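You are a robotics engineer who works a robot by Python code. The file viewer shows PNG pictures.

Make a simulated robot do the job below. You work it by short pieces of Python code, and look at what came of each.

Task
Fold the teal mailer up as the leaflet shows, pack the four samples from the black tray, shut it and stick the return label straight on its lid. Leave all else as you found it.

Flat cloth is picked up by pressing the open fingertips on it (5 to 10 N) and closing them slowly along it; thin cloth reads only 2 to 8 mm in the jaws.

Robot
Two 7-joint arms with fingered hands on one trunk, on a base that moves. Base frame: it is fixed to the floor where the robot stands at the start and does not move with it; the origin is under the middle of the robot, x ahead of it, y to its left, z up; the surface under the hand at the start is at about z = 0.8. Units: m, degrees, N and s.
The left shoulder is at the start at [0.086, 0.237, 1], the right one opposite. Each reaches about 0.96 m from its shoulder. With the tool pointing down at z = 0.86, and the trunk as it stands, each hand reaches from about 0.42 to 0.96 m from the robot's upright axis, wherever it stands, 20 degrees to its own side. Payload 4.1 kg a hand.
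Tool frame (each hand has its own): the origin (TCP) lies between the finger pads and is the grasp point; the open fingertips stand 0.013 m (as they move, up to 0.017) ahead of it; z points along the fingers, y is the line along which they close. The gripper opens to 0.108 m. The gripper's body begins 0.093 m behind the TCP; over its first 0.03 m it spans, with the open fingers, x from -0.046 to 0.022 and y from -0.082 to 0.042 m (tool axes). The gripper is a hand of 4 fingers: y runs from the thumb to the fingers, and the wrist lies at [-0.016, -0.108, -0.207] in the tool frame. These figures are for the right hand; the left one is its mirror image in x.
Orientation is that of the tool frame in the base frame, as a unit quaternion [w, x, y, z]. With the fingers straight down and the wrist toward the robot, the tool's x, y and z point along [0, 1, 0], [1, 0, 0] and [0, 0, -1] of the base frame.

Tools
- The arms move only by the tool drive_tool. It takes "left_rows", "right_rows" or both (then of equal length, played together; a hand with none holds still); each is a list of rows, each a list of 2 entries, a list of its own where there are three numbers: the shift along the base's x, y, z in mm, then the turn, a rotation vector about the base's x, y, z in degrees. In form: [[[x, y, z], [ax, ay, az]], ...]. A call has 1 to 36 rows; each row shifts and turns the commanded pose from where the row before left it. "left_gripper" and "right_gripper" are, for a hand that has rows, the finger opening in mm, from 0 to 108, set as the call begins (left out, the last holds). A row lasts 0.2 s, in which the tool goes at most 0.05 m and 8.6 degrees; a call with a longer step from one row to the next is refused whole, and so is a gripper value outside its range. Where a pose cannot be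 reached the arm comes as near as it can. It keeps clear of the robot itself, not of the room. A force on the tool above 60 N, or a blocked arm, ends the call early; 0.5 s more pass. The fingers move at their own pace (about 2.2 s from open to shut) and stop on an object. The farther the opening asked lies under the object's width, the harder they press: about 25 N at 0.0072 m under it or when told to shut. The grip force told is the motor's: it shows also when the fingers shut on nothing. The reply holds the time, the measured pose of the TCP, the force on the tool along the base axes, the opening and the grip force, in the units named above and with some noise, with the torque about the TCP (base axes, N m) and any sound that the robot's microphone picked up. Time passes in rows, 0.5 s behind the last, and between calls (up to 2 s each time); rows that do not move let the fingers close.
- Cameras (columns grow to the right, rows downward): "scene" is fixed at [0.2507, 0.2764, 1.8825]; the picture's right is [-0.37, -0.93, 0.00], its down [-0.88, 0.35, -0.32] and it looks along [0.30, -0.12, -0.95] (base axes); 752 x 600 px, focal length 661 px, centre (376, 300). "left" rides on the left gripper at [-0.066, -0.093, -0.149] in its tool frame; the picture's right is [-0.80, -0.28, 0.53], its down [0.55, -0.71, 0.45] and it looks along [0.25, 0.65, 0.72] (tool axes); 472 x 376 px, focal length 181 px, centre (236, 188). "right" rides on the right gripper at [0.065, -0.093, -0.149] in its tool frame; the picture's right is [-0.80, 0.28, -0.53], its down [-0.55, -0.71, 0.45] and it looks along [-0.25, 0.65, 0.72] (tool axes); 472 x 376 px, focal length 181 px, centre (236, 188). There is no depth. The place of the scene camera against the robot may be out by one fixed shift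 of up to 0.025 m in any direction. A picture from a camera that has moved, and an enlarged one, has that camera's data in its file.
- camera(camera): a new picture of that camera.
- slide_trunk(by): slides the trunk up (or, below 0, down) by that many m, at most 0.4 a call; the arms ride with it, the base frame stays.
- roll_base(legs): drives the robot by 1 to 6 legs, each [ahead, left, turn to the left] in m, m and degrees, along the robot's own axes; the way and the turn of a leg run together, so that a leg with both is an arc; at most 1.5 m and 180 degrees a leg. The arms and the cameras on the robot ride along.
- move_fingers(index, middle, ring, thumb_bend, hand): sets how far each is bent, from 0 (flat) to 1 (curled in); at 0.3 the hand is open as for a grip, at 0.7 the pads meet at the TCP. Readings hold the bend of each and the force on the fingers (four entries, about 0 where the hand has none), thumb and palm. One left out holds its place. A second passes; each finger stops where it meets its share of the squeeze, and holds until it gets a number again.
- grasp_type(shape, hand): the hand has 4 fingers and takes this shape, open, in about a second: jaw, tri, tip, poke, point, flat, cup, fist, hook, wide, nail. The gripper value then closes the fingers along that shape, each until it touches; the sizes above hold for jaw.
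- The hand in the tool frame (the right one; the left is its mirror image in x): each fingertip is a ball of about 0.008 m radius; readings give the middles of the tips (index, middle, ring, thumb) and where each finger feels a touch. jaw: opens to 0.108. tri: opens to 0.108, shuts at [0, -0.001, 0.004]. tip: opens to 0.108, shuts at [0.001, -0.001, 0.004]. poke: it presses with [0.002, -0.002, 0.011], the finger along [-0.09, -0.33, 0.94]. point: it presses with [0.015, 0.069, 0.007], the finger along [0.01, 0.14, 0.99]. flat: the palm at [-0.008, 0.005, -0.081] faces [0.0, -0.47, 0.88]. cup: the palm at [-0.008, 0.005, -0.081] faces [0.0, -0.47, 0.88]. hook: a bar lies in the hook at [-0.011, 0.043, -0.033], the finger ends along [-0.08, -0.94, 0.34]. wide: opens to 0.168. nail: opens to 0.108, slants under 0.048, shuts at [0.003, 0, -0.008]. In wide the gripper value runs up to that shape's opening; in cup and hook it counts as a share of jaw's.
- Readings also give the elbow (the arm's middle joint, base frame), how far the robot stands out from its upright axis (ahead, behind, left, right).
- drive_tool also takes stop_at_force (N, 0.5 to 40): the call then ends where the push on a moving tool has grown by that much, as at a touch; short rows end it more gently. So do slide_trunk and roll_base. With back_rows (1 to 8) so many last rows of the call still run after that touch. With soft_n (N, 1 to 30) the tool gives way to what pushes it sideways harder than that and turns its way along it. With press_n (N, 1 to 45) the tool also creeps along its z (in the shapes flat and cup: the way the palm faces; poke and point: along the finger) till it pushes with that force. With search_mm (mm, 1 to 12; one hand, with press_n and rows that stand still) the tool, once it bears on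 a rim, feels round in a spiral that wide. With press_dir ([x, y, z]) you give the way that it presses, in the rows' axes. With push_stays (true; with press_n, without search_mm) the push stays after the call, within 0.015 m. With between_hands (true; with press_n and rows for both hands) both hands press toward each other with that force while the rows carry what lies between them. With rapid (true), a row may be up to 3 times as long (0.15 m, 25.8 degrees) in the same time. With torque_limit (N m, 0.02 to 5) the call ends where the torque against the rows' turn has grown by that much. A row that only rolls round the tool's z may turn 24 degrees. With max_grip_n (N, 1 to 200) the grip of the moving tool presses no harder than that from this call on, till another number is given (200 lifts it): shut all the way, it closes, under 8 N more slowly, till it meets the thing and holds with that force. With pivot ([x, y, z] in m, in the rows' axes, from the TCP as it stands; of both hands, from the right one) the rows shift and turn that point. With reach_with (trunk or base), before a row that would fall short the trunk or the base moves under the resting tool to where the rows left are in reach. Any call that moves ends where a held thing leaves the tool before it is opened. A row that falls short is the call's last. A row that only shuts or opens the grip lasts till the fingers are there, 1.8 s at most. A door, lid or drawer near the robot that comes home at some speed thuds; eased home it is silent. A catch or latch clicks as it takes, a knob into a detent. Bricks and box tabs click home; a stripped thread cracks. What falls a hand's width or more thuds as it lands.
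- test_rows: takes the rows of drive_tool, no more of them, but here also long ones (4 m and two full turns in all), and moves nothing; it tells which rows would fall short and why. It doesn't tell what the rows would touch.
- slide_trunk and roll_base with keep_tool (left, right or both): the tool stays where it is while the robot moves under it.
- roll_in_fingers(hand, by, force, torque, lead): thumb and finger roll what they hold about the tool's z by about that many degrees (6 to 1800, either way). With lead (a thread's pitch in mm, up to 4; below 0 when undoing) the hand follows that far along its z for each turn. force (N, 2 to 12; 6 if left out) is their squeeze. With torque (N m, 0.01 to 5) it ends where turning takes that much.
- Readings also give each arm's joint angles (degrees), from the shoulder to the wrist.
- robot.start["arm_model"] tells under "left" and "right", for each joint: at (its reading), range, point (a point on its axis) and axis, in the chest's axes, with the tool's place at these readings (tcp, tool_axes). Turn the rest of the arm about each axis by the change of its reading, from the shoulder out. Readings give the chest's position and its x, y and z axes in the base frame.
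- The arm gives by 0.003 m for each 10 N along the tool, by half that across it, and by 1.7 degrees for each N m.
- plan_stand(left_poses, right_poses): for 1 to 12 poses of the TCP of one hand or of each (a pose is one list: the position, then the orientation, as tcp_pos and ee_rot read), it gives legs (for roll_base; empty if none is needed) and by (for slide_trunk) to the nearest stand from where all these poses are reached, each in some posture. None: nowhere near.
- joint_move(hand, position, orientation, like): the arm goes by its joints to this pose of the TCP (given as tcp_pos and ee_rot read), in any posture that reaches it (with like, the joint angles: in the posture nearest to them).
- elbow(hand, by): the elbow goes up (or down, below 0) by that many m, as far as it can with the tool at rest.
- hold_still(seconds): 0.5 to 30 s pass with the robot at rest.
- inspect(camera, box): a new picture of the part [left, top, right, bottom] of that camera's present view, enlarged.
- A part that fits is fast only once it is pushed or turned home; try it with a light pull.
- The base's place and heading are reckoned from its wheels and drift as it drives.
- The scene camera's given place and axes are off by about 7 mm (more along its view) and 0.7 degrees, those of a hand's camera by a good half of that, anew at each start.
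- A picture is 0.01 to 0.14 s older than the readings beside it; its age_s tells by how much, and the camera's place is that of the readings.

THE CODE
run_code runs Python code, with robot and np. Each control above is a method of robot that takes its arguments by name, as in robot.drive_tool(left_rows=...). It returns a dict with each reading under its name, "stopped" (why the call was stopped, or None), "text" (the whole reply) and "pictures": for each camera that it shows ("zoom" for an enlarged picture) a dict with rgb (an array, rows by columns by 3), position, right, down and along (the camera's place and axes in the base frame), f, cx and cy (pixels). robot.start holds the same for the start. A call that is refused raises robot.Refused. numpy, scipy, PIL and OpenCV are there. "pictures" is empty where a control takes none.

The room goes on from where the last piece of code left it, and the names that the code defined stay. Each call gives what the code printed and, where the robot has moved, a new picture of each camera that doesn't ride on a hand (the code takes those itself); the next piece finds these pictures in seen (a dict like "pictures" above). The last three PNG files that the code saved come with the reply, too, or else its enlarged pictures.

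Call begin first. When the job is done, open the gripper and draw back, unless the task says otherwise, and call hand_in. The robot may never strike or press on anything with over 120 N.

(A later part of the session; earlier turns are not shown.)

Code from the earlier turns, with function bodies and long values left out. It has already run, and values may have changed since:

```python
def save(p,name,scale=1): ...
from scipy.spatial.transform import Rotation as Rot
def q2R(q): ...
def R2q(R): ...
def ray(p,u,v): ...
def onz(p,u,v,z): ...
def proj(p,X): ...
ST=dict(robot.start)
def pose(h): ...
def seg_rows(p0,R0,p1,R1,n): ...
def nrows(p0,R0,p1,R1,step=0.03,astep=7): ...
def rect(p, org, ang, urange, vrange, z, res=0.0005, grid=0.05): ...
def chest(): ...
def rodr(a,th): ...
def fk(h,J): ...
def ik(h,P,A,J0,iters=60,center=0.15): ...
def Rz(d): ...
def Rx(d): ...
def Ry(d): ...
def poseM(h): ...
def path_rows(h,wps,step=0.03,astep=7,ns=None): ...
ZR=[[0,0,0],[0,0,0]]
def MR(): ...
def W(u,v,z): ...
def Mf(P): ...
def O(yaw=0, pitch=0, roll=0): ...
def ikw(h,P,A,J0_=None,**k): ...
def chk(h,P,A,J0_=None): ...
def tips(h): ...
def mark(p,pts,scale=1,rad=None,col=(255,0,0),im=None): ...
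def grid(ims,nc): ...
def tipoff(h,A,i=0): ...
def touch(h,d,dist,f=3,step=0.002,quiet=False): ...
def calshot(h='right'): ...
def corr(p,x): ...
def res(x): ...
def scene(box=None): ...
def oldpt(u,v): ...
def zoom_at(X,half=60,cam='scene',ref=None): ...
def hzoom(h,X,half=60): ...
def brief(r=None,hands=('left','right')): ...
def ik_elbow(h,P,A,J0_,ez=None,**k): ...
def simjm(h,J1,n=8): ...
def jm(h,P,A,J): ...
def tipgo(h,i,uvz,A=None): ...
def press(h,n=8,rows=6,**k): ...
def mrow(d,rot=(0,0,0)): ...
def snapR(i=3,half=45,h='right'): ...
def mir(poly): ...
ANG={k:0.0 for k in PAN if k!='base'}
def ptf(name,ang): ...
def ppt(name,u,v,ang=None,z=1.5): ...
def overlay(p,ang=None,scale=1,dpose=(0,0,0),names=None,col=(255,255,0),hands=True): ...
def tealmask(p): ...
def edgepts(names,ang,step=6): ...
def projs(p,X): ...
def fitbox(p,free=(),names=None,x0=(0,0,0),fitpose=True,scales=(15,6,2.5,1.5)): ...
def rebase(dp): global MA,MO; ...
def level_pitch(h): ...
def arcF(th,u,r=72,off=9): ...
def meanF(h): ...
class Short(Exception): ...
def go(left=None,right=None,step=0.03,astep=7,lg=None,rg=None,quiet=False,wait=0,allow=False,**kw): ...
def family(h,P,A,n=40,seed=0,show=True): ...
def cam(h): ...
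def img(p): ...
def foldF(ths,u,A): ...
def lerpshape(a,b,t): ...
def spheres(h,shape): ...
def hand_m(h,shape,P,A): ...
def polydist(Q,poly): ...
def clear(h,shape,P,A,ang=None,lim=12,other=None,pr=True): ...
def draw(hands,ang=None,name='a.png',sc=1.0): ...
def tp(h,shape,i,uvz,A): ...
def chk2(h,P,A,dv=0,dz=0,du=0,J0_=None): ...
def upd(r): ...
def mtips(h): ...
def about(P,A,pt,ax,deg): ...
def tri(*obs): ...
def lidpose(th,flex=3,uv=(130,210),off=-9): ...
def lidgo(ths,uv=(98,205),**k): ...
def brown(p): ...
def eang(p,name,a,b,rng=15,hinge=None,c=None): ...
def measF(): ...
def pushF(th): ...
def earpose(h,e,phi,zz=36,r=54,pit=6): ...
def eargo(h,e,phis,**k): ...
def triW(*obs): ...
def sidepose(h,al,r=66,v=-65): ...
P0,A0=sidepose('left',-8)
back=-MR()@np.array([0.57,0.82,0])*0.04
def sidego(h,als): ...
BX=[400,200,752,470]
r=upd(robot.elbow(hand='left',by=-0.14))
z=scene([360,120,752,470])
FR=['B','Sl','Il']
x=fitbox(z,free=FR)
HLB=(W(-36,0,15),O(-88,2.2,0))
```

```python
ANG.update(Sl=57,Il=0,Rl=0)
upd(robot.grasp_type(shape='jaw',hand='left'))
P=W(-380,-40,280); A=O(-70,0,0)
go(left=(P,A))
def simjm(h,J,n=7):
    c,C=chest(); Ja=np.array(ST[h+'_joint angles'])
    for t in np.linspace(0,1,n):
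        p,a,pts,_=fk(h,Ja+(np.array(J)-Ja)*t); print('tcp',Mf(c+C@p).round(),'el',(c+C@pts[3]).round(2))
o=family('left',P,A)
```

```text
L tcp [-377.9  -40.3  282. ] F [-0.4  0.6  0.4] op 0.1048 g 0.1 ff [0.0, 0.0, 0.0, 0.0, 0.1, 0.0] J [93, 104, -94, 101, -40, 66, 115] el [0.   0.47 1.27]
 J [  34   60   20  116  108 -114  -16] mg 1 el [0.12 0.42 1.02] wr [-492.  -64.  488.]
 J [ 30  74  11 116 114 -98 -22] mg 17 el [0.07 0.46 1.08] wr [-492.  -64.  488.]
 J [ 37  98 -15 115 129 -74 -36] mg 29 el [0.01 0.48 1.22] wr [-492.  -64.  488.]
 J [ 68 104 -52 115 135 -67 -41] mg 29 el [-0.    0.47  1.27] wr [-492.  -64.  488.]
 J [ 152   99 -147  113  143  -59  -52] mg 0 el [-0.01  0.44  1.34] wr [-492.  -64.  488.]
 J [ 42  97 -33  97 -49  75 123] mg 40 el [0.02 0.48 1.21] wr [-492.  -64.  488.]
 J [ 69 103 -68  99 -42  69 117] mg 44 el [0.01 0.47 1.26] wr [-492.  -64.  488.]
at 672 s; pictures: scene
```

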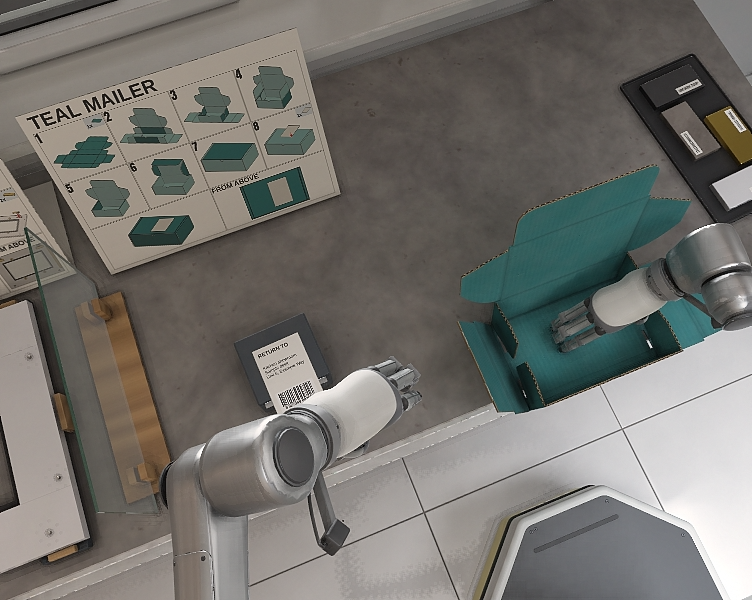

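```python
J,err,mg,pts=ikw('left',P,A,[33,82,0,116,120,-88,-28],center=0); print(J,err); simjm('left',J)
jm('left',P,A,J)
go(right=(W(36,0,150),None),step=0.02)
go(right=(W(280,-110,150),O(55,20,0)))
upd(robot.grasp_type(shape='point',hand='right')); upd(robot.move_fingers(index=0.0,hand='right'))
go(left=[(W(-200,-10,260),HLB[1]),(W(-36,-2,200),HLB[1]),(W(-34,-2,24),HLB[1])]); touch('left',[0,0,-1],0.02,f=3,quiet=True); press('left',20,rows=10)
Jp=ST['right_joint angles']
for al in(-8,30,60,90): Jp=chk('right',*sidepose('right',al),Jp)
```

```text
[ 28.5493  84.8305   3.5006 115.142  119.9887 -86.3399 -27.3083] 2.447874910536219e-16
tcp [-372.  -44.  284.] el [0.   0.47 1.27]
tcp [-291.   53.  411.] el [0.02 0.46 1.27]
tcp [-306.  128.  517.] el [0.04 0.46 1.25]
tcp [-375.  178.  524.] el [0.05 0.47 1.23]
tcp [-417.  173.  438.] el [0.05 0.47 1.2 ]
tcp [-406.   94.  334.] el [0.05 0.48 1.17]
tcp [-380.  -40.  280.] el [0.03 0.48 1.14]
L tcp [-379.8  -39.2  280.9] F [ 0.6 -0.7 -0.2] op 0.1048 g 0.0 ff [0.1, 0.0, 0.0, 0.0, 0.0, 0.0] J [29, 84, 4, 116, 120, -86, -26] el [0.04 0.48 1.14]
R tcp [ 36.6  -0.7 142.1] F [ 1.2 -0.3 -0.4] op 0.1053 g 0.1 ff [0.0, 0.0, 0.0, 0.0, 0.1, 0.0] J [60, 47, -48, 123, 88, -69, -8] el [ 0.24 -0.58  1.05]
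R tcp [ 280.4 -109.1  148.8] F [-0.2  0.4 -0.3] op 0.1053 g 0.0 ff [0.1, 0.0, 0.0, 0.0, 0.0, 0.0] J [102, 111, -139, 139, -2, 9, 69] el [-0.07 -0.74  1.25]
L tcp [-35.6  -3.9  25.3] F [0.3 0.3 0.2] op 0.1048 g 0.1 ff [0.0, 0.0, 0.1, 0.0, 0.0, 0.0] J [44, 41, -46, 120, 75, -70, -16] el [0.21 0.31 0.95]
L tcp [-34.7  -3.5  13.5] F [-0.1 -0.2 17.2] op 0.1077 g 0.1 ff [0.0, 9.1, 0.0, 0.0, 11.6, 0.1] J [43, 41, -46, 119, 73, -69, -17] el [0.2  0.31 0.94]
right J [ 26  77 -82 135 123  39 -69] err 0.0000 margin 9 elbow [ 0.02 -0.73  1.05] wrist [ 370. -279.   13.]
right J [ 40  85 -89 138 127  29 -65] err 0.0000 margin 6 elbow [ 0.03 -0.74  1.12] wrist [ 394. -244.   72.]
right J [  69   87 -106  134  121    8  -52] err 0.0000 margin 10 elbow [ 0.08 -0.72  1.19] wrist [ 410. -154.  142.]
right J [ 42  81 -60 131  97 -30 -30] err 0.0000 margin 13 elbow [ 0.06 -0.73  1.11] wrist [379. -81. 201.]
at 694 s; pictures: scene
```

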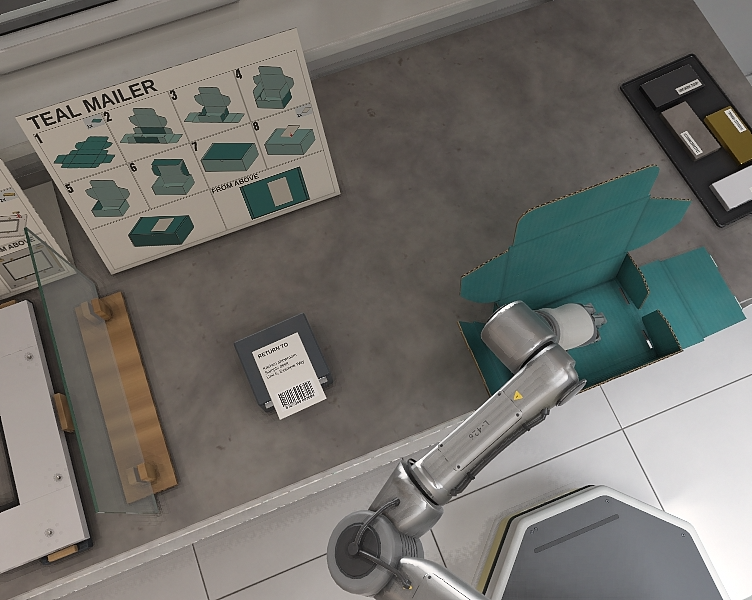

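```python
P=W(300,-120,170); A=O(50,20,0)
o=family('right',P,A)
J,err,mg,pts=ikw('right',P,A,[-5,62,-5,138,85,-55,-25],center=0); print(J,err,pts[3]); simjm('right',J)
```

```text
J [ 15 122 -26 144 161  -7 -62] mg 0 el [-0.08 -0.7   1.33] wr [ 447. -222.  327.]
 J [ 117  119 -147  134  -35   16  106] mg 0 el [-0.11 -0.74  1.23] wr [ 447. -222.  327.]
 J [ 62 117 -96 142   4   8  69] mg 2 el [-0.11 -0.73  1.27] wr [ 447. -222.  327.]
[-18.1474  74.1361  23.0225 144.      90.0172 -48.1494  -3.6139] 0.04560822842617324 [-0.1341 -0.7399  1.0455]
tcp [ 278. -110.  152.] el [-0.07 -0.74  1.25]
tcp [266. -59. 163.] el [-0.03 -0.73  1.25]
tcp [243. -28. 165.] el [ 0.01 -0.74  1.22]
tcp [228. -17. 163.] el [ 0.02 -0.74  1.17]
tcp [237. -24. 162.] el [-0.   -0.75  1.12]
tcp [274. -49. 162.] el [-0.06 -0.75  1.07]
tcp [333. -98. 165.] el [-0.13 -0.74  1.05]
at 694 s; pictures: none, as the robot has not moved
```

```python
P=W(350,-70,110); A=O(62,15,0)
go(right=(P,A))
J,err,mg,pts=ikw('right',P,A,[5,65,-10,130,95,-55,-30],center=0); print(J,err,pts[3]); simjm('right',J)
if err<1e-3: jm('right',P,A,J)
```

```text
R tcp [350.1 -72.5 110.6] F [0.7 0.9 0.4] op 0.0543 g 0.0 ff [0.0, 0.0, 0.0, 0.0, 0.0, 0.0] J [96, 104, -133, 120, -7, 27, 72] el [-0.02 -0.73  1.25]
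[ -3.4577  76.0284   7.6847 129.4039 106.7661 -55.9998 -31.6155] 2.2497829935358974e-16 [-0.0753 -0.7437  1.0429]
tcp [347. -73. 113.] el [-0.03 -0.73  1.25]
tcp [330.  14. 144.] el [ 0.   -0.73  1.24]
tcp [321.  67. 154.] el [ 0.03 -0.73  1.21]
tcp [322.  82. 142.] el [ 0.03 -0.74  1.16]
tcp [328.  60. 119.] el [ 0.02 -0.74  1.12]
tcp [337.   6. 105.] el [-0.02 -0.74  1.07]
tcp [350. -70. 110.] el [-0.08 -0.74  1.04]
R tcp [350.4 -68.7 110.5] F [ 0.5 -1.8  0.4] op 0.0544 g 0.0 ff [0.1, 0.0, 0.0, 0.1, 0.0, 0.0] J [-4, 76, 8, 130, 106, -56, -31] el [-0.07 -0.74  1.04]
at 700 s; pictures: scene
```

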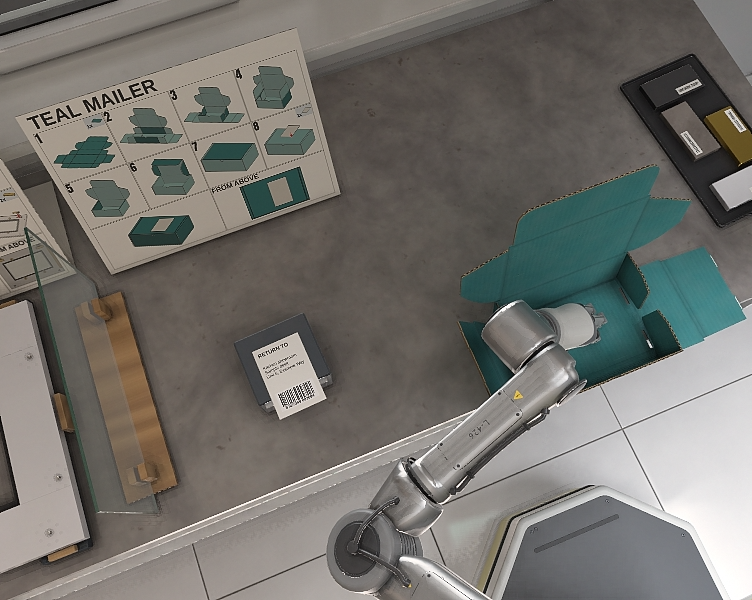

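```python
def sidepose(h,al,r=66,v=-62):
    s=1 if h=='right' else -1; n='r' if s>0 else 'l'
    X=ppt('S'+n,s*(120.5+r),np.interp(al,[15,60],[v,-45]),{**ANG,'S'+n:al},z=-8)
    yaw=np.interp(al,[0,25,60,90],[48,52,72,85]); pit=np.interp(al,[0,20,60,90],[34,34,22,12])
    return tp(h,'pt2',0,X,O(s*yaw,pit,0))
for al in(-10,10,20,30,45,60):
    T=sidepose('right',al); C,R_,lab=hand_m('right','pt2',*T); m=(C[:,2]-R_<2); print(al,'tabledist',round((-42-(C[m,1]+R_[m])).min()) if m.any() else None)
P0,A0=sidepose('right',-10); back=-MR()@np.array([-0.6,0.8,0])*0.045
go(right=[(P0+back+MR()@[0.05,0,0.10],A0),(P0+back+[0,0,0.06],A0)])
go(right=(P0+back,A0),step=0.012,stop_at_force=4)
go(right=(P0,A0),step=0.005,stop_at_force=3); print(mtips('right'))
sidego('right',(3,15,28,40,52,64,76,86,92))
z=scene(BX); ANG['Sr']=90; overlay(z,scale=1.5).save('a.png'); img(cam('left')).resize((944,752)).save('b.png')
```

```text
-10 tabledist 13
10 tabledist 12
20 tabledist 17
30 tabledist 9
45 tabledist 21
60 tabledist None
R tcp [ 271.4 -136.5  -37.9] F [-0.3 -0.2 -0.6] op 0.0544 g 0.2 ff [0.1, 0.1, 0.0, 0.1, 0.0, 0.1] J [-26, 48, -2, 137, 82, -34, -41] el [-0.22 -0.64  0.89]
R tcp [ 272.6 -136.4  -97.3] F [-0.1 -0.2  0.1] op 0.0544 g 0.0 ff [0.0, 0.0, 0.0, 0.0, 0.0, 0.0] J [-25, 45, -6, 129, 88, -32, -54] el [-0.21 -0.63  0.88]
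R tcp [ 245.5 -101.5  -96.4] F [0.6 0.3 0. ] op 0.0544 g 0.1 ff [0.0, 0.0, 0.1, 0.1, 0.0, 0.0] J [-19, 41, -10, 128, 78, -34, -46] el [-0.18 -0.61  0.85]
[[ 184.7  -63.8  -15.4]
 [ 282.  -120.6  -52.3]
 [ 297.5 -111.9  -46.8]
 [ 229.6 -101.6  -53.5]]
3 [186.6 -58.7   1.6] [-0.3  0.1 -0.7] [1.3, 0.0, 0.0, 0.0, 0.0, 0.0] [-19  42  -9 129  77 -35 -43]
15 [187.1 -63.5  15.5] [ 0.2  0.4 -1.7] [2.2, 0.1, 0.1, 0.0, 0.0, 0.0] [-18  45  -8 130  82 -36 -44]
28 [181.  -64.7  20.3] [ 0.9 -0.1 -1.4] [1.4, 0.1, 0.0, 0.0, 0.1, 0.1] [-14  48  -8 131  81 -39 -39]
40 [177.1 -54.3  43.7] [ 1.  -0.3 -0.9] [2.1, 0.0, 0.0, 0.1, 0.1, 0.1] [ -8  52  -8 129  88 -45 -41]
52 [174.5 -40.8  37.5] [ 1.  -0.1 -0.7] [1.0, 0.1, 0.0, 0.1, 0.1, 0.0] [ -1  55 -10 127  92 -51 -41]
64 [157.1 -43.5  60.3] [ 1.7  0.  -0.9] [1.3, 0.0, 0.1, 0.0, 0.0, 0.0] [  6  57 -13 126  95 -58 -42]
76 [147.2 -48.3  63.8] [ 1.4 -0.  -0.5] [1.3, 0.0, 0.1, 0.0, 0.0, 0.0] [ 13  58 -16 124  96 -62 -41]
86 [136.9 -37.4  65.9] [ 1.4 -0.2  0. ] [1.5, 0.1, 0.0, 0.1, 0.0, 0.0] [ 18  58 -19 124  96 -67 -40]
92 [125.9 -50.4  74. ] [ 4.6  0.5 -0.9] [5.9, 0.0, 0.0, 0.0, 0.0, 0.0] [ 20  57 -20 123  96 -68 -39]
at 725 s; pictures: scene, a.png, b.png
```

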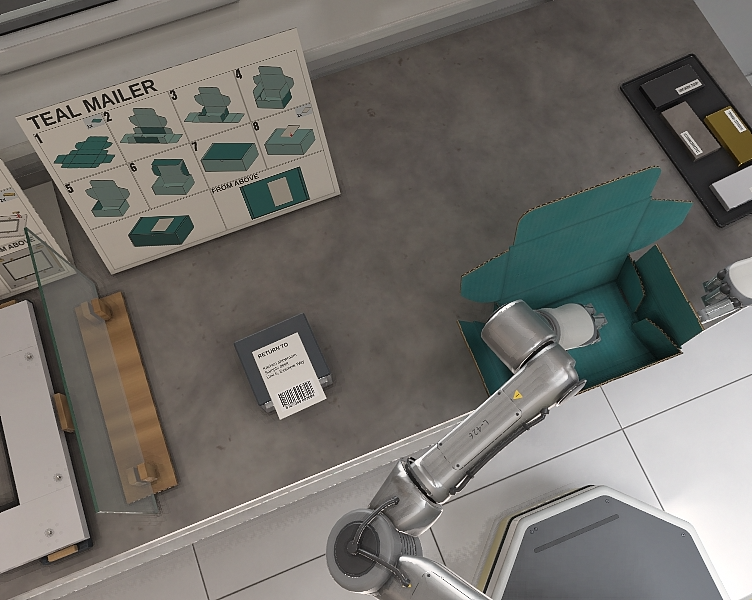

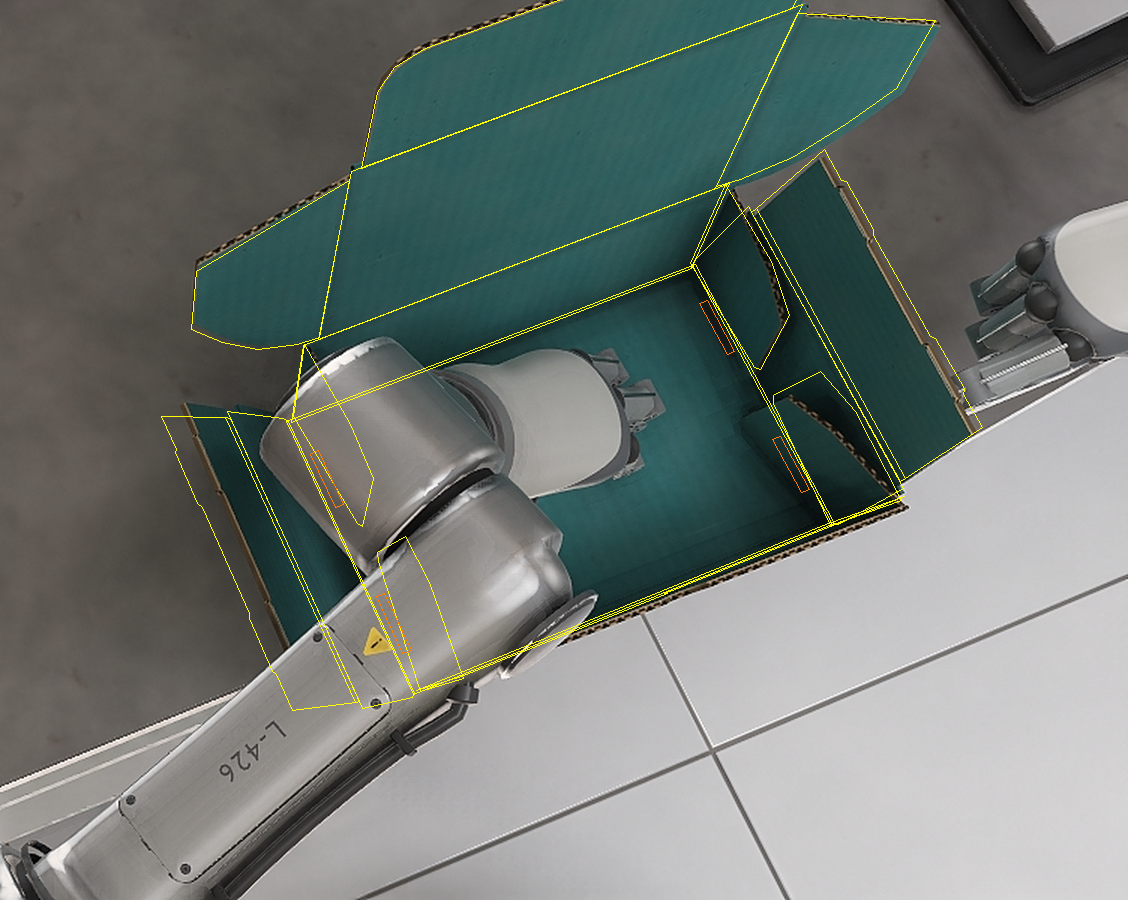

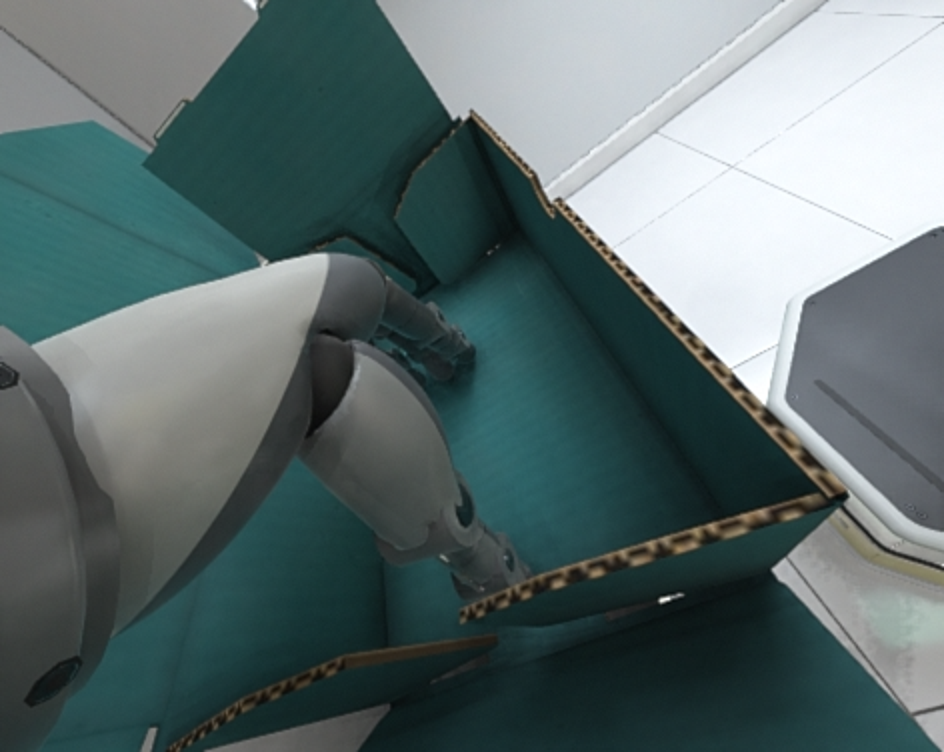

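```python
go(right=[sidepose('right',a) for a in(75,58,48)],step=0.008)
go(right=tp('right','pt2',0,(270,-20,90),O(88,15,0)))
go(left=(W(-45,-6,34),None),step=0.01,lg=45,wait=4)
go(left=(W(-53,-8,22),O(-88,2,0)),quiet=True); touch('left',[0,0,-1],0.02,f=3,quiet=True); press('left',20,rows=10); print(mtips('left'))
z=scene([360,120,752,470]); ANG.update(Sr=62,Sl=62); FR=['B','Sr','Sl','EFr']; x=fitbox(z,free=FR,scales=(6,2.5,1.5)); print(x); rebase(x); ANG.update(dict(zip(FR,x[3:])))
overlay(z,scale=1.5).save('a.png')
def jawshape(o): return lerpshape('jaw0','jaw',o/108)
def rollpose(h,al,psi,r=None,tw=-9.5,v0=-10):
    s=1 if h=='right' else -1; n='r' if s>0 else 'l'
    r=np.interp(psi,[0,90,180],[62,60,56]) if r is None else r
    an={**ANG,'S'+n:al,'R'+n:psi/2,'I'+n:psi/2}
    X=ppt('I'+n,s*(208.5+r),0,an,z=-7.5); w=120.5-s*X[0]; zz=X[2]
    p=np.interp(psi,[0,45,70,90,110,135,160,180],[48,44,38,32,20,8,0,0]); cp,sp=np.cos(np.radians(p)),np.sin(np.radians(p))
    twv=np.interp(psi,[0,60,85],[-100,-45,tw]); sp_=min(123,(w-twv)/cp); o=sp_-15
    wc=w-(sp_/2*cp+4*sp); zc=zz-(sp_/2*sp-4*cp)
    return (W(s*(120.5-wc),v0,zc),O(s*90,p,0)),o,an
Jp=ST['right_joint angles']
for al,psi in((55,0),(75,15),(90,25),(90,45),(90,70),(90,90),(90,110),(90,135),(90,160),(90,178)):
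    T,o,an=rollpose('right',al,psi); print(al,psi,round(o),Mf(T[0]).round(),end=' '); clear('right',jawshape(o),*T,ang=an,lim=4,other=('left',jawshape(45),*poseM('left')))
    if psi in(0,90,178): Jp=chk('right',*T,Jp)
    if psi>60: clear('left',jawshape(45),*poseM('left'),ang=an,lim=-99,pr=False)
```

```text
R tcp [251.4 -70.8 -18.5] F [6.6 2.6 7.2] op 0.06 g 4.5 ff [8.6, 0.1, 0.0, 0.0, 0.0, 0.0] J [-4, 54, -9, 128, 93, -48, -42] el [-0.08 -0.68  0.91]
R tcp [362.6 -11.2  38.5] F [ 0.5 -0.6 -0.2] op 0.0547 g 0.1 ff [0.1, 0.0, 0.0, 0.1, 0.0, 0.0] J [20, 64, -11, 104, 113, -82, -63] el [ 0.04 -0.7   0.98]
L tcp [-46.   -6.6  23.1] F [-0.3 -0.3 -0. ] op 0.044 g 0.0 ff [0.1, 0.0, 0.1, 0.1, 0.0, 0.0] J [43, 43, -45, 121, 76, -70, -16] el [0.2  0.32 0.95]
L tcp [-52.4  -7.3  15.6] F [-0.2  0.5 18.4] op 0.0451 g 0.0 ff [0.0, 0.0, 0.1, 0.0, 20.5, 0.0] J [42, 43, -46, 121, 74, -70, -17] el [0.19 0.32 0.95]
[[-21.2 -15.4  12.1]
 [-23.    3.8  12. ]
 [-22.5  21.3  15.8]
 [-82.9  -5.2  11.8]]
[-0.639  -0.8532 -0.6209 77.3624 51.4346 61.4759 88.9125]
frame [ 0.3811 -0.1259  0.    ] -1.0342473263557006
55 0 -5 [220. -10. 118.] right {'Ir:itip': -1, 'Ir:r': -8, 'Ir:m': -10, 'Ir:mtip': 0, 'Ir:i': -8, 'Ir:rtip': 0, 'other:m/m': 195}
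right J [ 17  39   6 106 122 -83 -56] err 0.0000 margin 32 elbow [ 0.05 -0.61  0.87] wrist [451.   6. 173.]
75 15 66 [182. -10. 122.] right {'Ir:itip': 0, 'Ir:r': 3, 'Ir:m': 0, 'Ir:mtip': 0, 'Ir:i': 3, 'Ir:rtip': 3, 'other:mtip/m': 141}
90 25 108 [147. -10. 108.] right {'Ir:itip': 0, 'Ir:m': 3, 'Ir:mtip': 0, 'Ir:rtip': 4, 'other:mtip/m': 93}
90 45 108 [128. -10.  99.] right {'Ir:itip': 0, 'Ir:mtip': 0, 'Ir:rtip': 4, 'other:mtip/m': 70}
90 70 97 [110. -10.  86.] right {'Ir:itip': 0, 'Ir:mtip': 0, 'Ir:rtip': 4, 'other:mtip/m': 49}
90 90 72 [ 95. -10.  77.] right {'EFr:ttip': 3, 'Sr:ttip': 2, 'Ir:itip': 0, 'Ir:mtip': 0, 'Ir:rtip': 4, 'other:m/m': 37}
right J [ 26  42 -20 117 102 -65 -43] err 0.0000 margin 27 elbow [ 0.1  -0.61  0.9 ] wrist [302.   6. 193.]
90 110 63 [ 95. -10.  66.] right {'EFr:ttip': 3, 'Sr:ttip': 1, 'Sr:t': 4, 'Ir:itip': 0, 'Ir:mtip': 0, 'Ir:rtip': 3, 'other:m/m': 28}
90 135 48 [ 99. -10.  51.] right {'EFr:ttip': 2, 'Sr:ttip': 1, 'Sr:t': 3, 'Ir:itip': 0, 'Ir:mtip': 0, 'Ir:i': 4, 'Ir:rtip': 3, 'other:m/m': 27}
90 160 28 [108. -10.  38.] right {'EFr:ttip': 3, 'Sr:ttip': 1, 'Sr:t': 3, 'Ir:itip': 0, 'Ir:mtip': 0, 'Ir:i': 3, 'Ir:rtip': 2, 'other:m/m': 31}
90 178 11 [117. -10.  32.] right {'EFr:ttip': 3, 'EBr:rtip': 3, 'Sr:ttip': 2, 'Sr:t': 4, 'Ir:itip': 0, 'Ir:mtip': 0, 'Ir:i': 3, 'Ir:rtip': 1, 'other:m/m': 42}
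right J [ 51  56 -55 122  86 -60 -22] err 0.0000 margin 22 elbow [ 0.18 -0.64  1.04] wrist [230.   6. 240.]
at 735 s; pictures: scene, a.png
```

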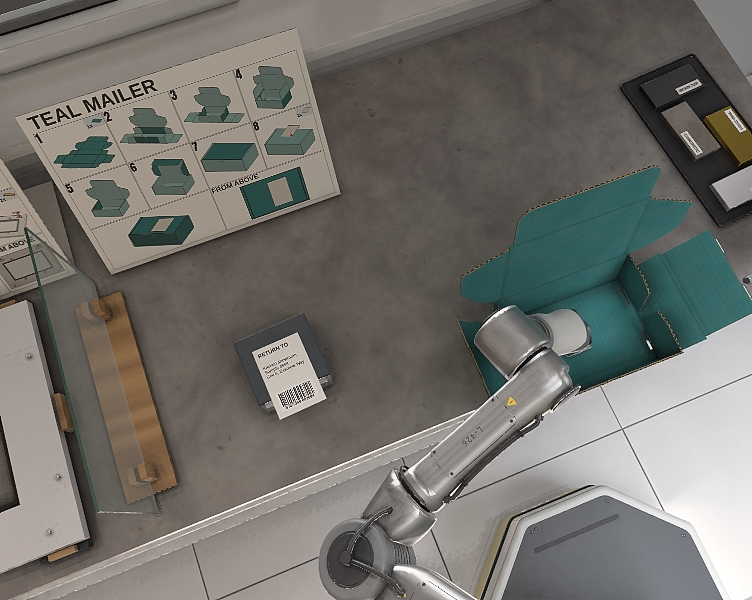

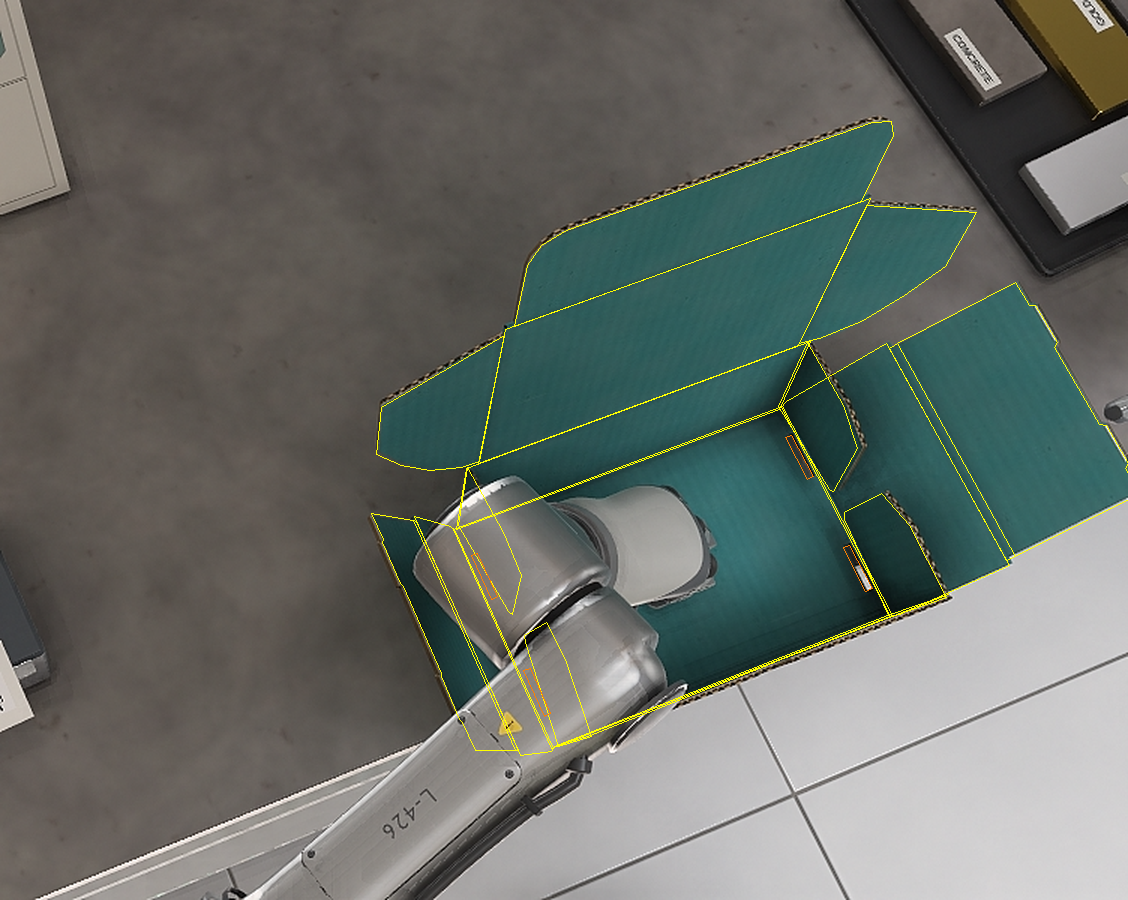

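```python
go(left=(W(-53,-8,26),O(-88,0,0)),quiet=True); touch('left',[0,0,-1],0.02,f=3,quiet=True); press('left',20,rows=10)
def rollpose(h,al,psi,r=None,tw=-9.5,v0=-10):
    s=1 if h=='right' else -1; n='r' if s>0 else 'l'
    r=np.interp(psi,[0,90,180],[58,60,56]) if r is None else r
    an={**ANG,'S'+n:al,'R'+n:psi/2,'I'+n:psi/2}
    X=ppt('I'+n,s*(208.5+r),0,an,z=-7.5); w=120.5-s*X[0]; zz=X[2]
    p=np.interp(psi,[0,45,70,90,110,135,160,180],[48,44,38,32,20,8,0,0])+np.interp(al,[50,90],[10,0]); cp,sp=np.cos(np.radians(p)),np.sin(np.radians(p))
    twv=np.interp(psi,[0,60,85],[-100,-45,tw]); sp_=min(123,(w-twv)/cp)
    if al<90: sp_=np.interp(al,[50,70,85],[70,100,123])
    o=sp_-15
    wc=w-(sp_/2*cp+4*sp); zc=zz-(sp_/2*sp-4*cp)
    return (W(s*(120.5-wc),v0,zc),O(s*90,p,0)),o,an
def rollgo(h,steps,pre=True,**k):
    for al,psi in steps:
        T,o,an=rollpose(h,al,psi,**k); cur=ST[h+'_opening']*1000; g=h[0]+'g'
        if o>cur+3: go(**{h:T,g:o},step=0.005,astep=3,wait=3,quiet=True)
        else:
            go(**{h:T},step=0.005,astep=3,quiet=True)
            upd(robot.drive_tool(**{h+'_rows':[ZR]*3},**({h+'_gripper':float(max(0,o))} if o<cur-3 else {})))
        t=mtips(h); print(al,psi,'o %.0f/%.0f'%(o,ST[h+'_opening']*1000),t[1],t[3],meanF(h).round(1),ST[h+'_finger forces'],[l for l in ST['text'].split('\n') if 'sound' in l or 'click' in l])
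upd(robot.grasp_type(shape='jaw',hand='right'))
T,o,an=rollpose('right',44,0); print(o,Mf(T[0])); clear('right',jawshape(o),*T,lim=15); chk('right',*T)
go(right=(T[0]+MR()@[0.04,0,0.02],T[1]),rg=o,max_grip_n=12)
go(right=T,step=0.01)
rollgo('right',[(55,3),(65,8),(75,12),(85,16),(90,22),(90,35),(90,48),(90,60)])
z=scene(BX); overlay(z,ang=dict(Sr=90,Rr=30,Ir=30),scale=1.5).save('a.png'); img(cam('left')).resize((944,752)).save('b.png')
```

```text
L tcp [-52.5  -8.3  15.2] F [-0.6 -0.2 18. ] op 0.0449 g 0.0 ff [1.2, 0.0, 0.0, 0.0, 21.3, 0.1] J [43, 43, -46, 121, 75, -71, -17] el [0.2  0.32 0.96]
55.0 [253.7149 -10.      68.8841]
right {'Ir:r': 11, 'Ir:m': 7}
right J [ 15  34  10  92 128 -91 -68] err 0.0000 margin 24 elbow [ 0.04 -0.58  0.85] wrist [490.   6.  83.]
R tcp [294.1  -9.2  87.9] F [ 0.6  0.4 -0.4] op 0.0543 g 0.0 ff [0.0, 0.0, 0.0, 0.1, 0.0, 0.1] J [15, 47, 2, 90, 141, -86, -75] el [ 0.04 -0.64  0.9 ]
R tcp [253.4 -10.9  68.4] F [-0.4 -0.2  0.1] op 0.0546 g 0.1 ff [0.0, 0.0, 0.0, 0.0, 0.1, 0.0] J [15, 44, -1, 92, 138, -82, -75] el [ 0.04 -0.62  0.88]
55 3 o 62/62 [209.5   0.8 119. ] [252.3  -5.3  54.1] [-0.2 -0.2  0.2] [0.0, 0.0, 0.1, 0.1, 0.1, 0.0] []
65 8 o 78/79 [184.   -1.  133.5] [240.8  -5.4  59.5] [-0.   0.5 -0.4] [0.0, 0.0, 0.1, 0.0, 0.1, 0.0] []
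75 12 o 93/94 [153.9  -0.8 144. ] [223.   -5.   60.3] [ 0.4 -0.1  0.1] [0.3, 0.0, 0.1, 0.0, 0.0, 0.0] []
85 16 o 108/105 [124.4   1.2 149.2] [208.3  -2.2  59.5] [ 0.5  0.  -0. ] [0.0, 0.5, 0.1, 0.0, 0.0, 0.0] []
90 22 o 108/106 [106.8  -0.8 148. ] [194.1  -3.4  59.3] [1.  0.5 0.4] [0.0, 1.1, 0.1, 0.0, 0.1, 0.0] []
90 35 o 108/106 [ 91.1   0.7 145.1] [181.1  -3.   57.7] [ 1.5 -0.2 -0. ] [0.0, 1.8, 0.0, 0.0, 0.0, 0.0] []
90 48 o 108/105 [ 78.6  -0.8 134.4] [169.9  -3.3  51.3] [1.3 0.3 1.4] [0.2, 1.7, 0.1, 0.0, 0.1, 0.0] []
90 60 o 108/103 [ 70.7   1.3 126.5] [165.5  -2.4  46.2] [ 1.  -0.4  1.4] [0.0, 1.8, 0.0, 0.0, 0.0, 0.0] []
at 759 s; pictures: scene, a.png, b.png
```

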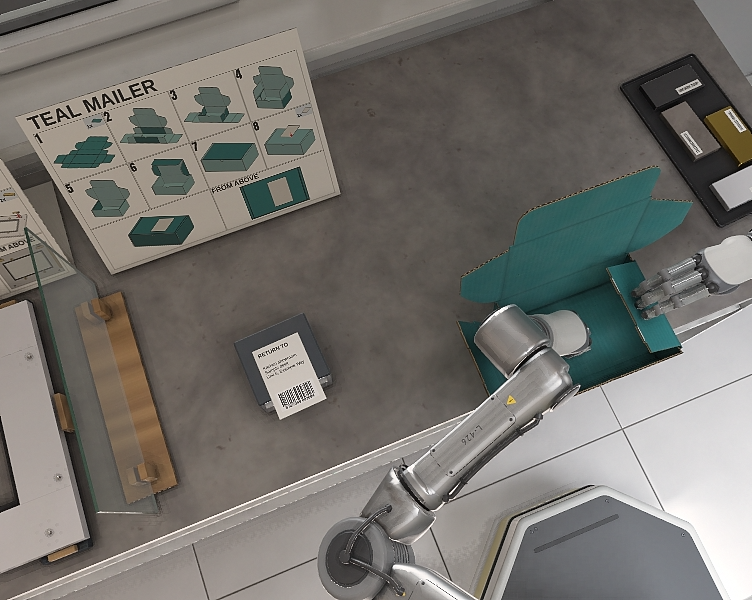

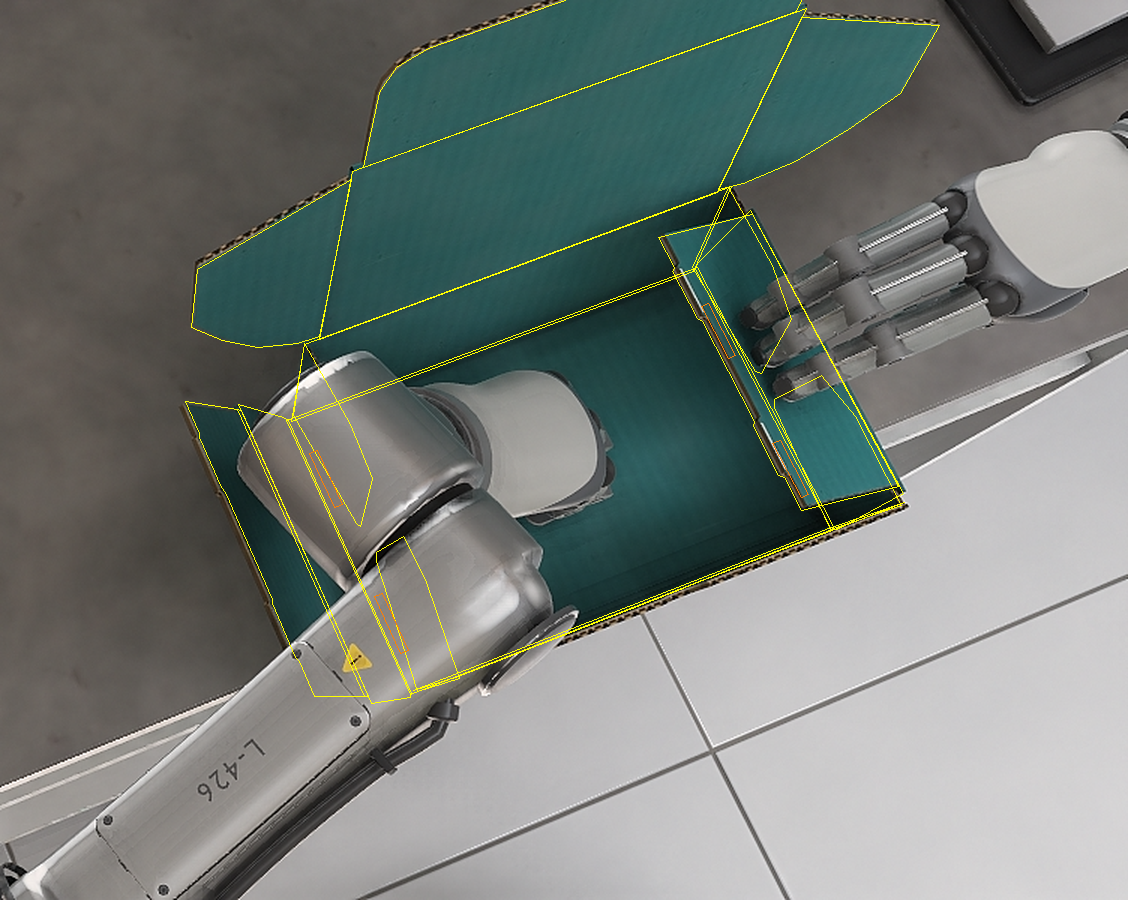

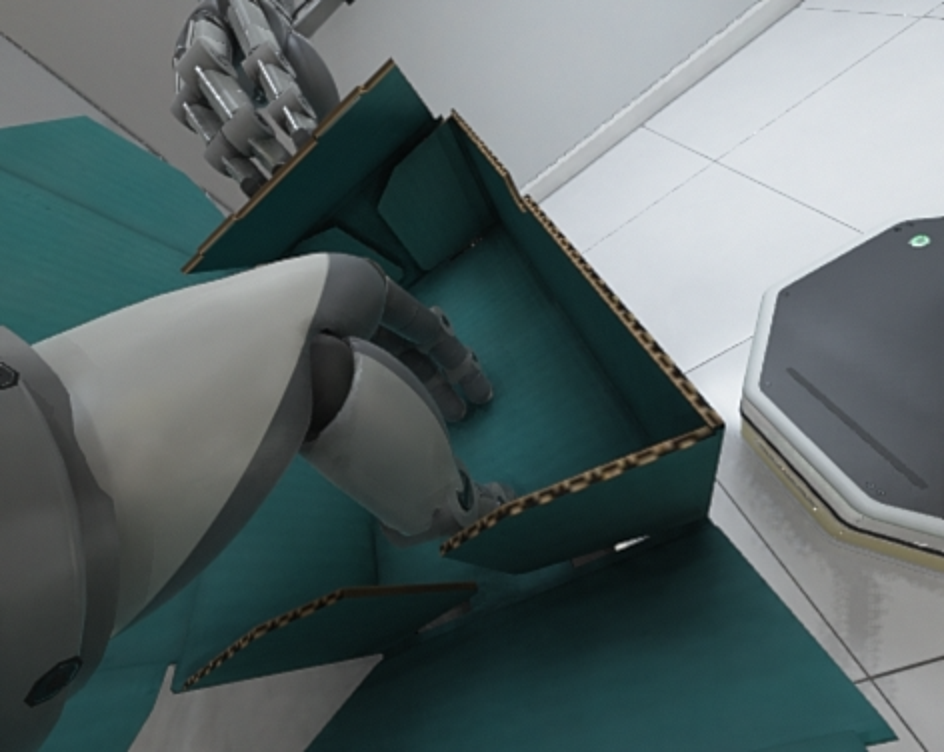

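```python
rollgo('right',[(90,p) for p in(70,78,85,92,100,108,116,124)])
z=scene(BX); overlay(z,ang=dict(Sr=90,Rr=62,Ir=62),scale=1.5,names=['Sr','Rr','Ir','base']).save('a.png'); img(cam('left')).resize((944,752)).save('b.png'); img(cam('right')).resize((944,752)).save('c.png')
```

```text
90 70 o 96/96 [ 62.4  -0.4 118.6] [150.6  -3.5  50.4] [0.4 0.1 1.4] [0.0, 1.2, 0.1, 0.1, 0.1, 0.1] []
90 78 o 83/84 [ 59.7  -0.6 110.6] [140.9  -3.8  53.8] [-0.1  0.1  1.9] [0.1, 1.6, 0.1, 0.0, 0.1, 0.0] []
90 85 o 72/73 [ 57.8  -0.7 102.8] [131.6  -6.1  53.7] [ 0.6 -0.2  1.2] [0.1, 1.2, 0.0, 0.0, 0.0, 0.1] []
90 92 o 71/73 [54.6 -1.2 93.5] [130.8  -6.2  48.1] [0.  0.1 1.7] [0.3, 1.7, 0.1, 0.0, 0.0, 0.0] []
90 100 o 68/68 [53.7  1.2 87.2] [131.4  -4.   51.7] [-0.5 -0.7  2.4] [0.2, 2.2, 0.1, 0.1, 0.0, 0.0] []
90 108 o 64/65 [56.2 -0.5 77.4] [131.4  -6.6  48.9] [-0.2  0.3  2.4] [0.8, 1.1, 0.1, 0.1, 0.0, 0.0] []
90 116 o 60/56 [57.3 -0.5 66.7] [127.5  -6.   46.9] [0.3 0.6 1.5] [0.5, 1.3, 0.5, 0.1, 2.5, 0.0] []
STOPPED: stopped in row 2 (right hand): the held thing left the tool; the commanded pose is now the measured one
R tcp [96.7 -9.7 59.1] F [-0.7 -0.4  2.2] op 0.06 g 0.0 ff [0.8, 1.0, 0.0, 0.0, 0.0, 0.0] J [38, 49, -37, 122, 90, -63, -29] el [ 0.15 -0.62  0.96]
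Traceback (most recent call last):
  File "code86", line 2, in <module>
    rollgo('right',[(90,p) for p in(70,78,85,92,100,108,116,124)])
    ~~~~~~^^^^^^^^^^^^^^^^^^^^^^^^^^^^^^^^^^^^^^^^^^^^^^^^^^^^^^^^
  File "code85", line 19, in rollgo
    go(**{h:T},step=0.005,astep=3,quiet=True)
    ~~^^^^^^^^^^^^^^^^^^^^^^^^^^^^^^^^^^^^^^^
  File "code35", line 19, in go
    if bad: brief(r,tuple(rows)); raise Short(str(r['stopped']))
                                  ^^^^^^^^^^^^^^^^^^^^^^^^^^^^^^
Short: stopped in row 2 (right hand): the held thing left the tool; the commanded pose is now the measured one
at 776 s; pictures: scene
```

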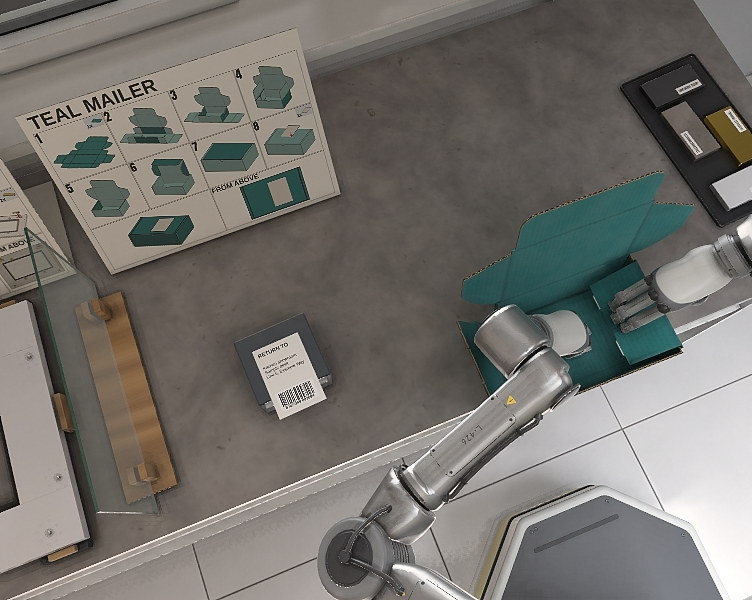

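```python
def go2(**k):
    for i in range(5):
        try: return go(**k)
        except Short as e:
            if 'held thing left' not in str(e): raise
            for h in('left','right'):
                if isinstance(k.get(h),list): k[h]=k[h][-1]
def rollgo(h,steps,**k):
    for al,psi in steps:
        T,o,an=rollpose(h,al,psi,**k); cur=ST[h+'_opening']*1000; g=h[0]+'g'
        if o>cur+5: go2(**{h:T,g:o},step=0.005,astep=3,wait=3,quiet=True)
        else:
            go2(**{h:T},step=0.005,astep=3,quiet=True)
            upd(robot.drive_tool(**{h+'_rows':[ZR]*3},**({h+'_gripper':float(max(0,o))} if o<cur-3 else {})))
        t=mtips(h); print(al,psi,'o %.0f/%.0f'%(o,ST[h+'_opening']*1000),t[1],t[3],(MR().T@ST[h+'_contact_force']).round(1),ST[h+'_finger forces'],[l for l in ST['text'].split('\n') if 'sound' in l or 'click' in l])
rollgo('right',[(90,p) for p in(124,132,140)])
z=scene(BX); overlay(z,ang=dict(Sr=90,Rr=70,Ir=70),scale=1.5,names=['Sr','Rr','Ir','base']).save('a.png'); img(cam('left')).resize((944,752)).save('b.png'); img(cam('right')).resize((944,752)).save('c.png')
```

```text
90 124 o 55/56 [59.8  1.5 61.4] [129.7  -5.4  45.8] [-2.1  0.7  1.5] [0.8, 1.4, 0.0, 0.0, 0.0, 0.0] []
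90 132 o 50/51 [63.9  0.3 55. ] [131.6  -6.4  45.7] [-2.9  1.7  3.4] [1.8, 2.9, 0.0, 0.0, 0.0, 0.0] []
90 140 o 45/48 [66.4 -0.9 50.9] [129.   -8.2  44.4] [-3.3 -0.5  8.1] [4.1, 4.1, 1.9, 0.0, 2.5, 0.0] []
at 783 s; pictures: scene, a.png, b.png, c.png
```

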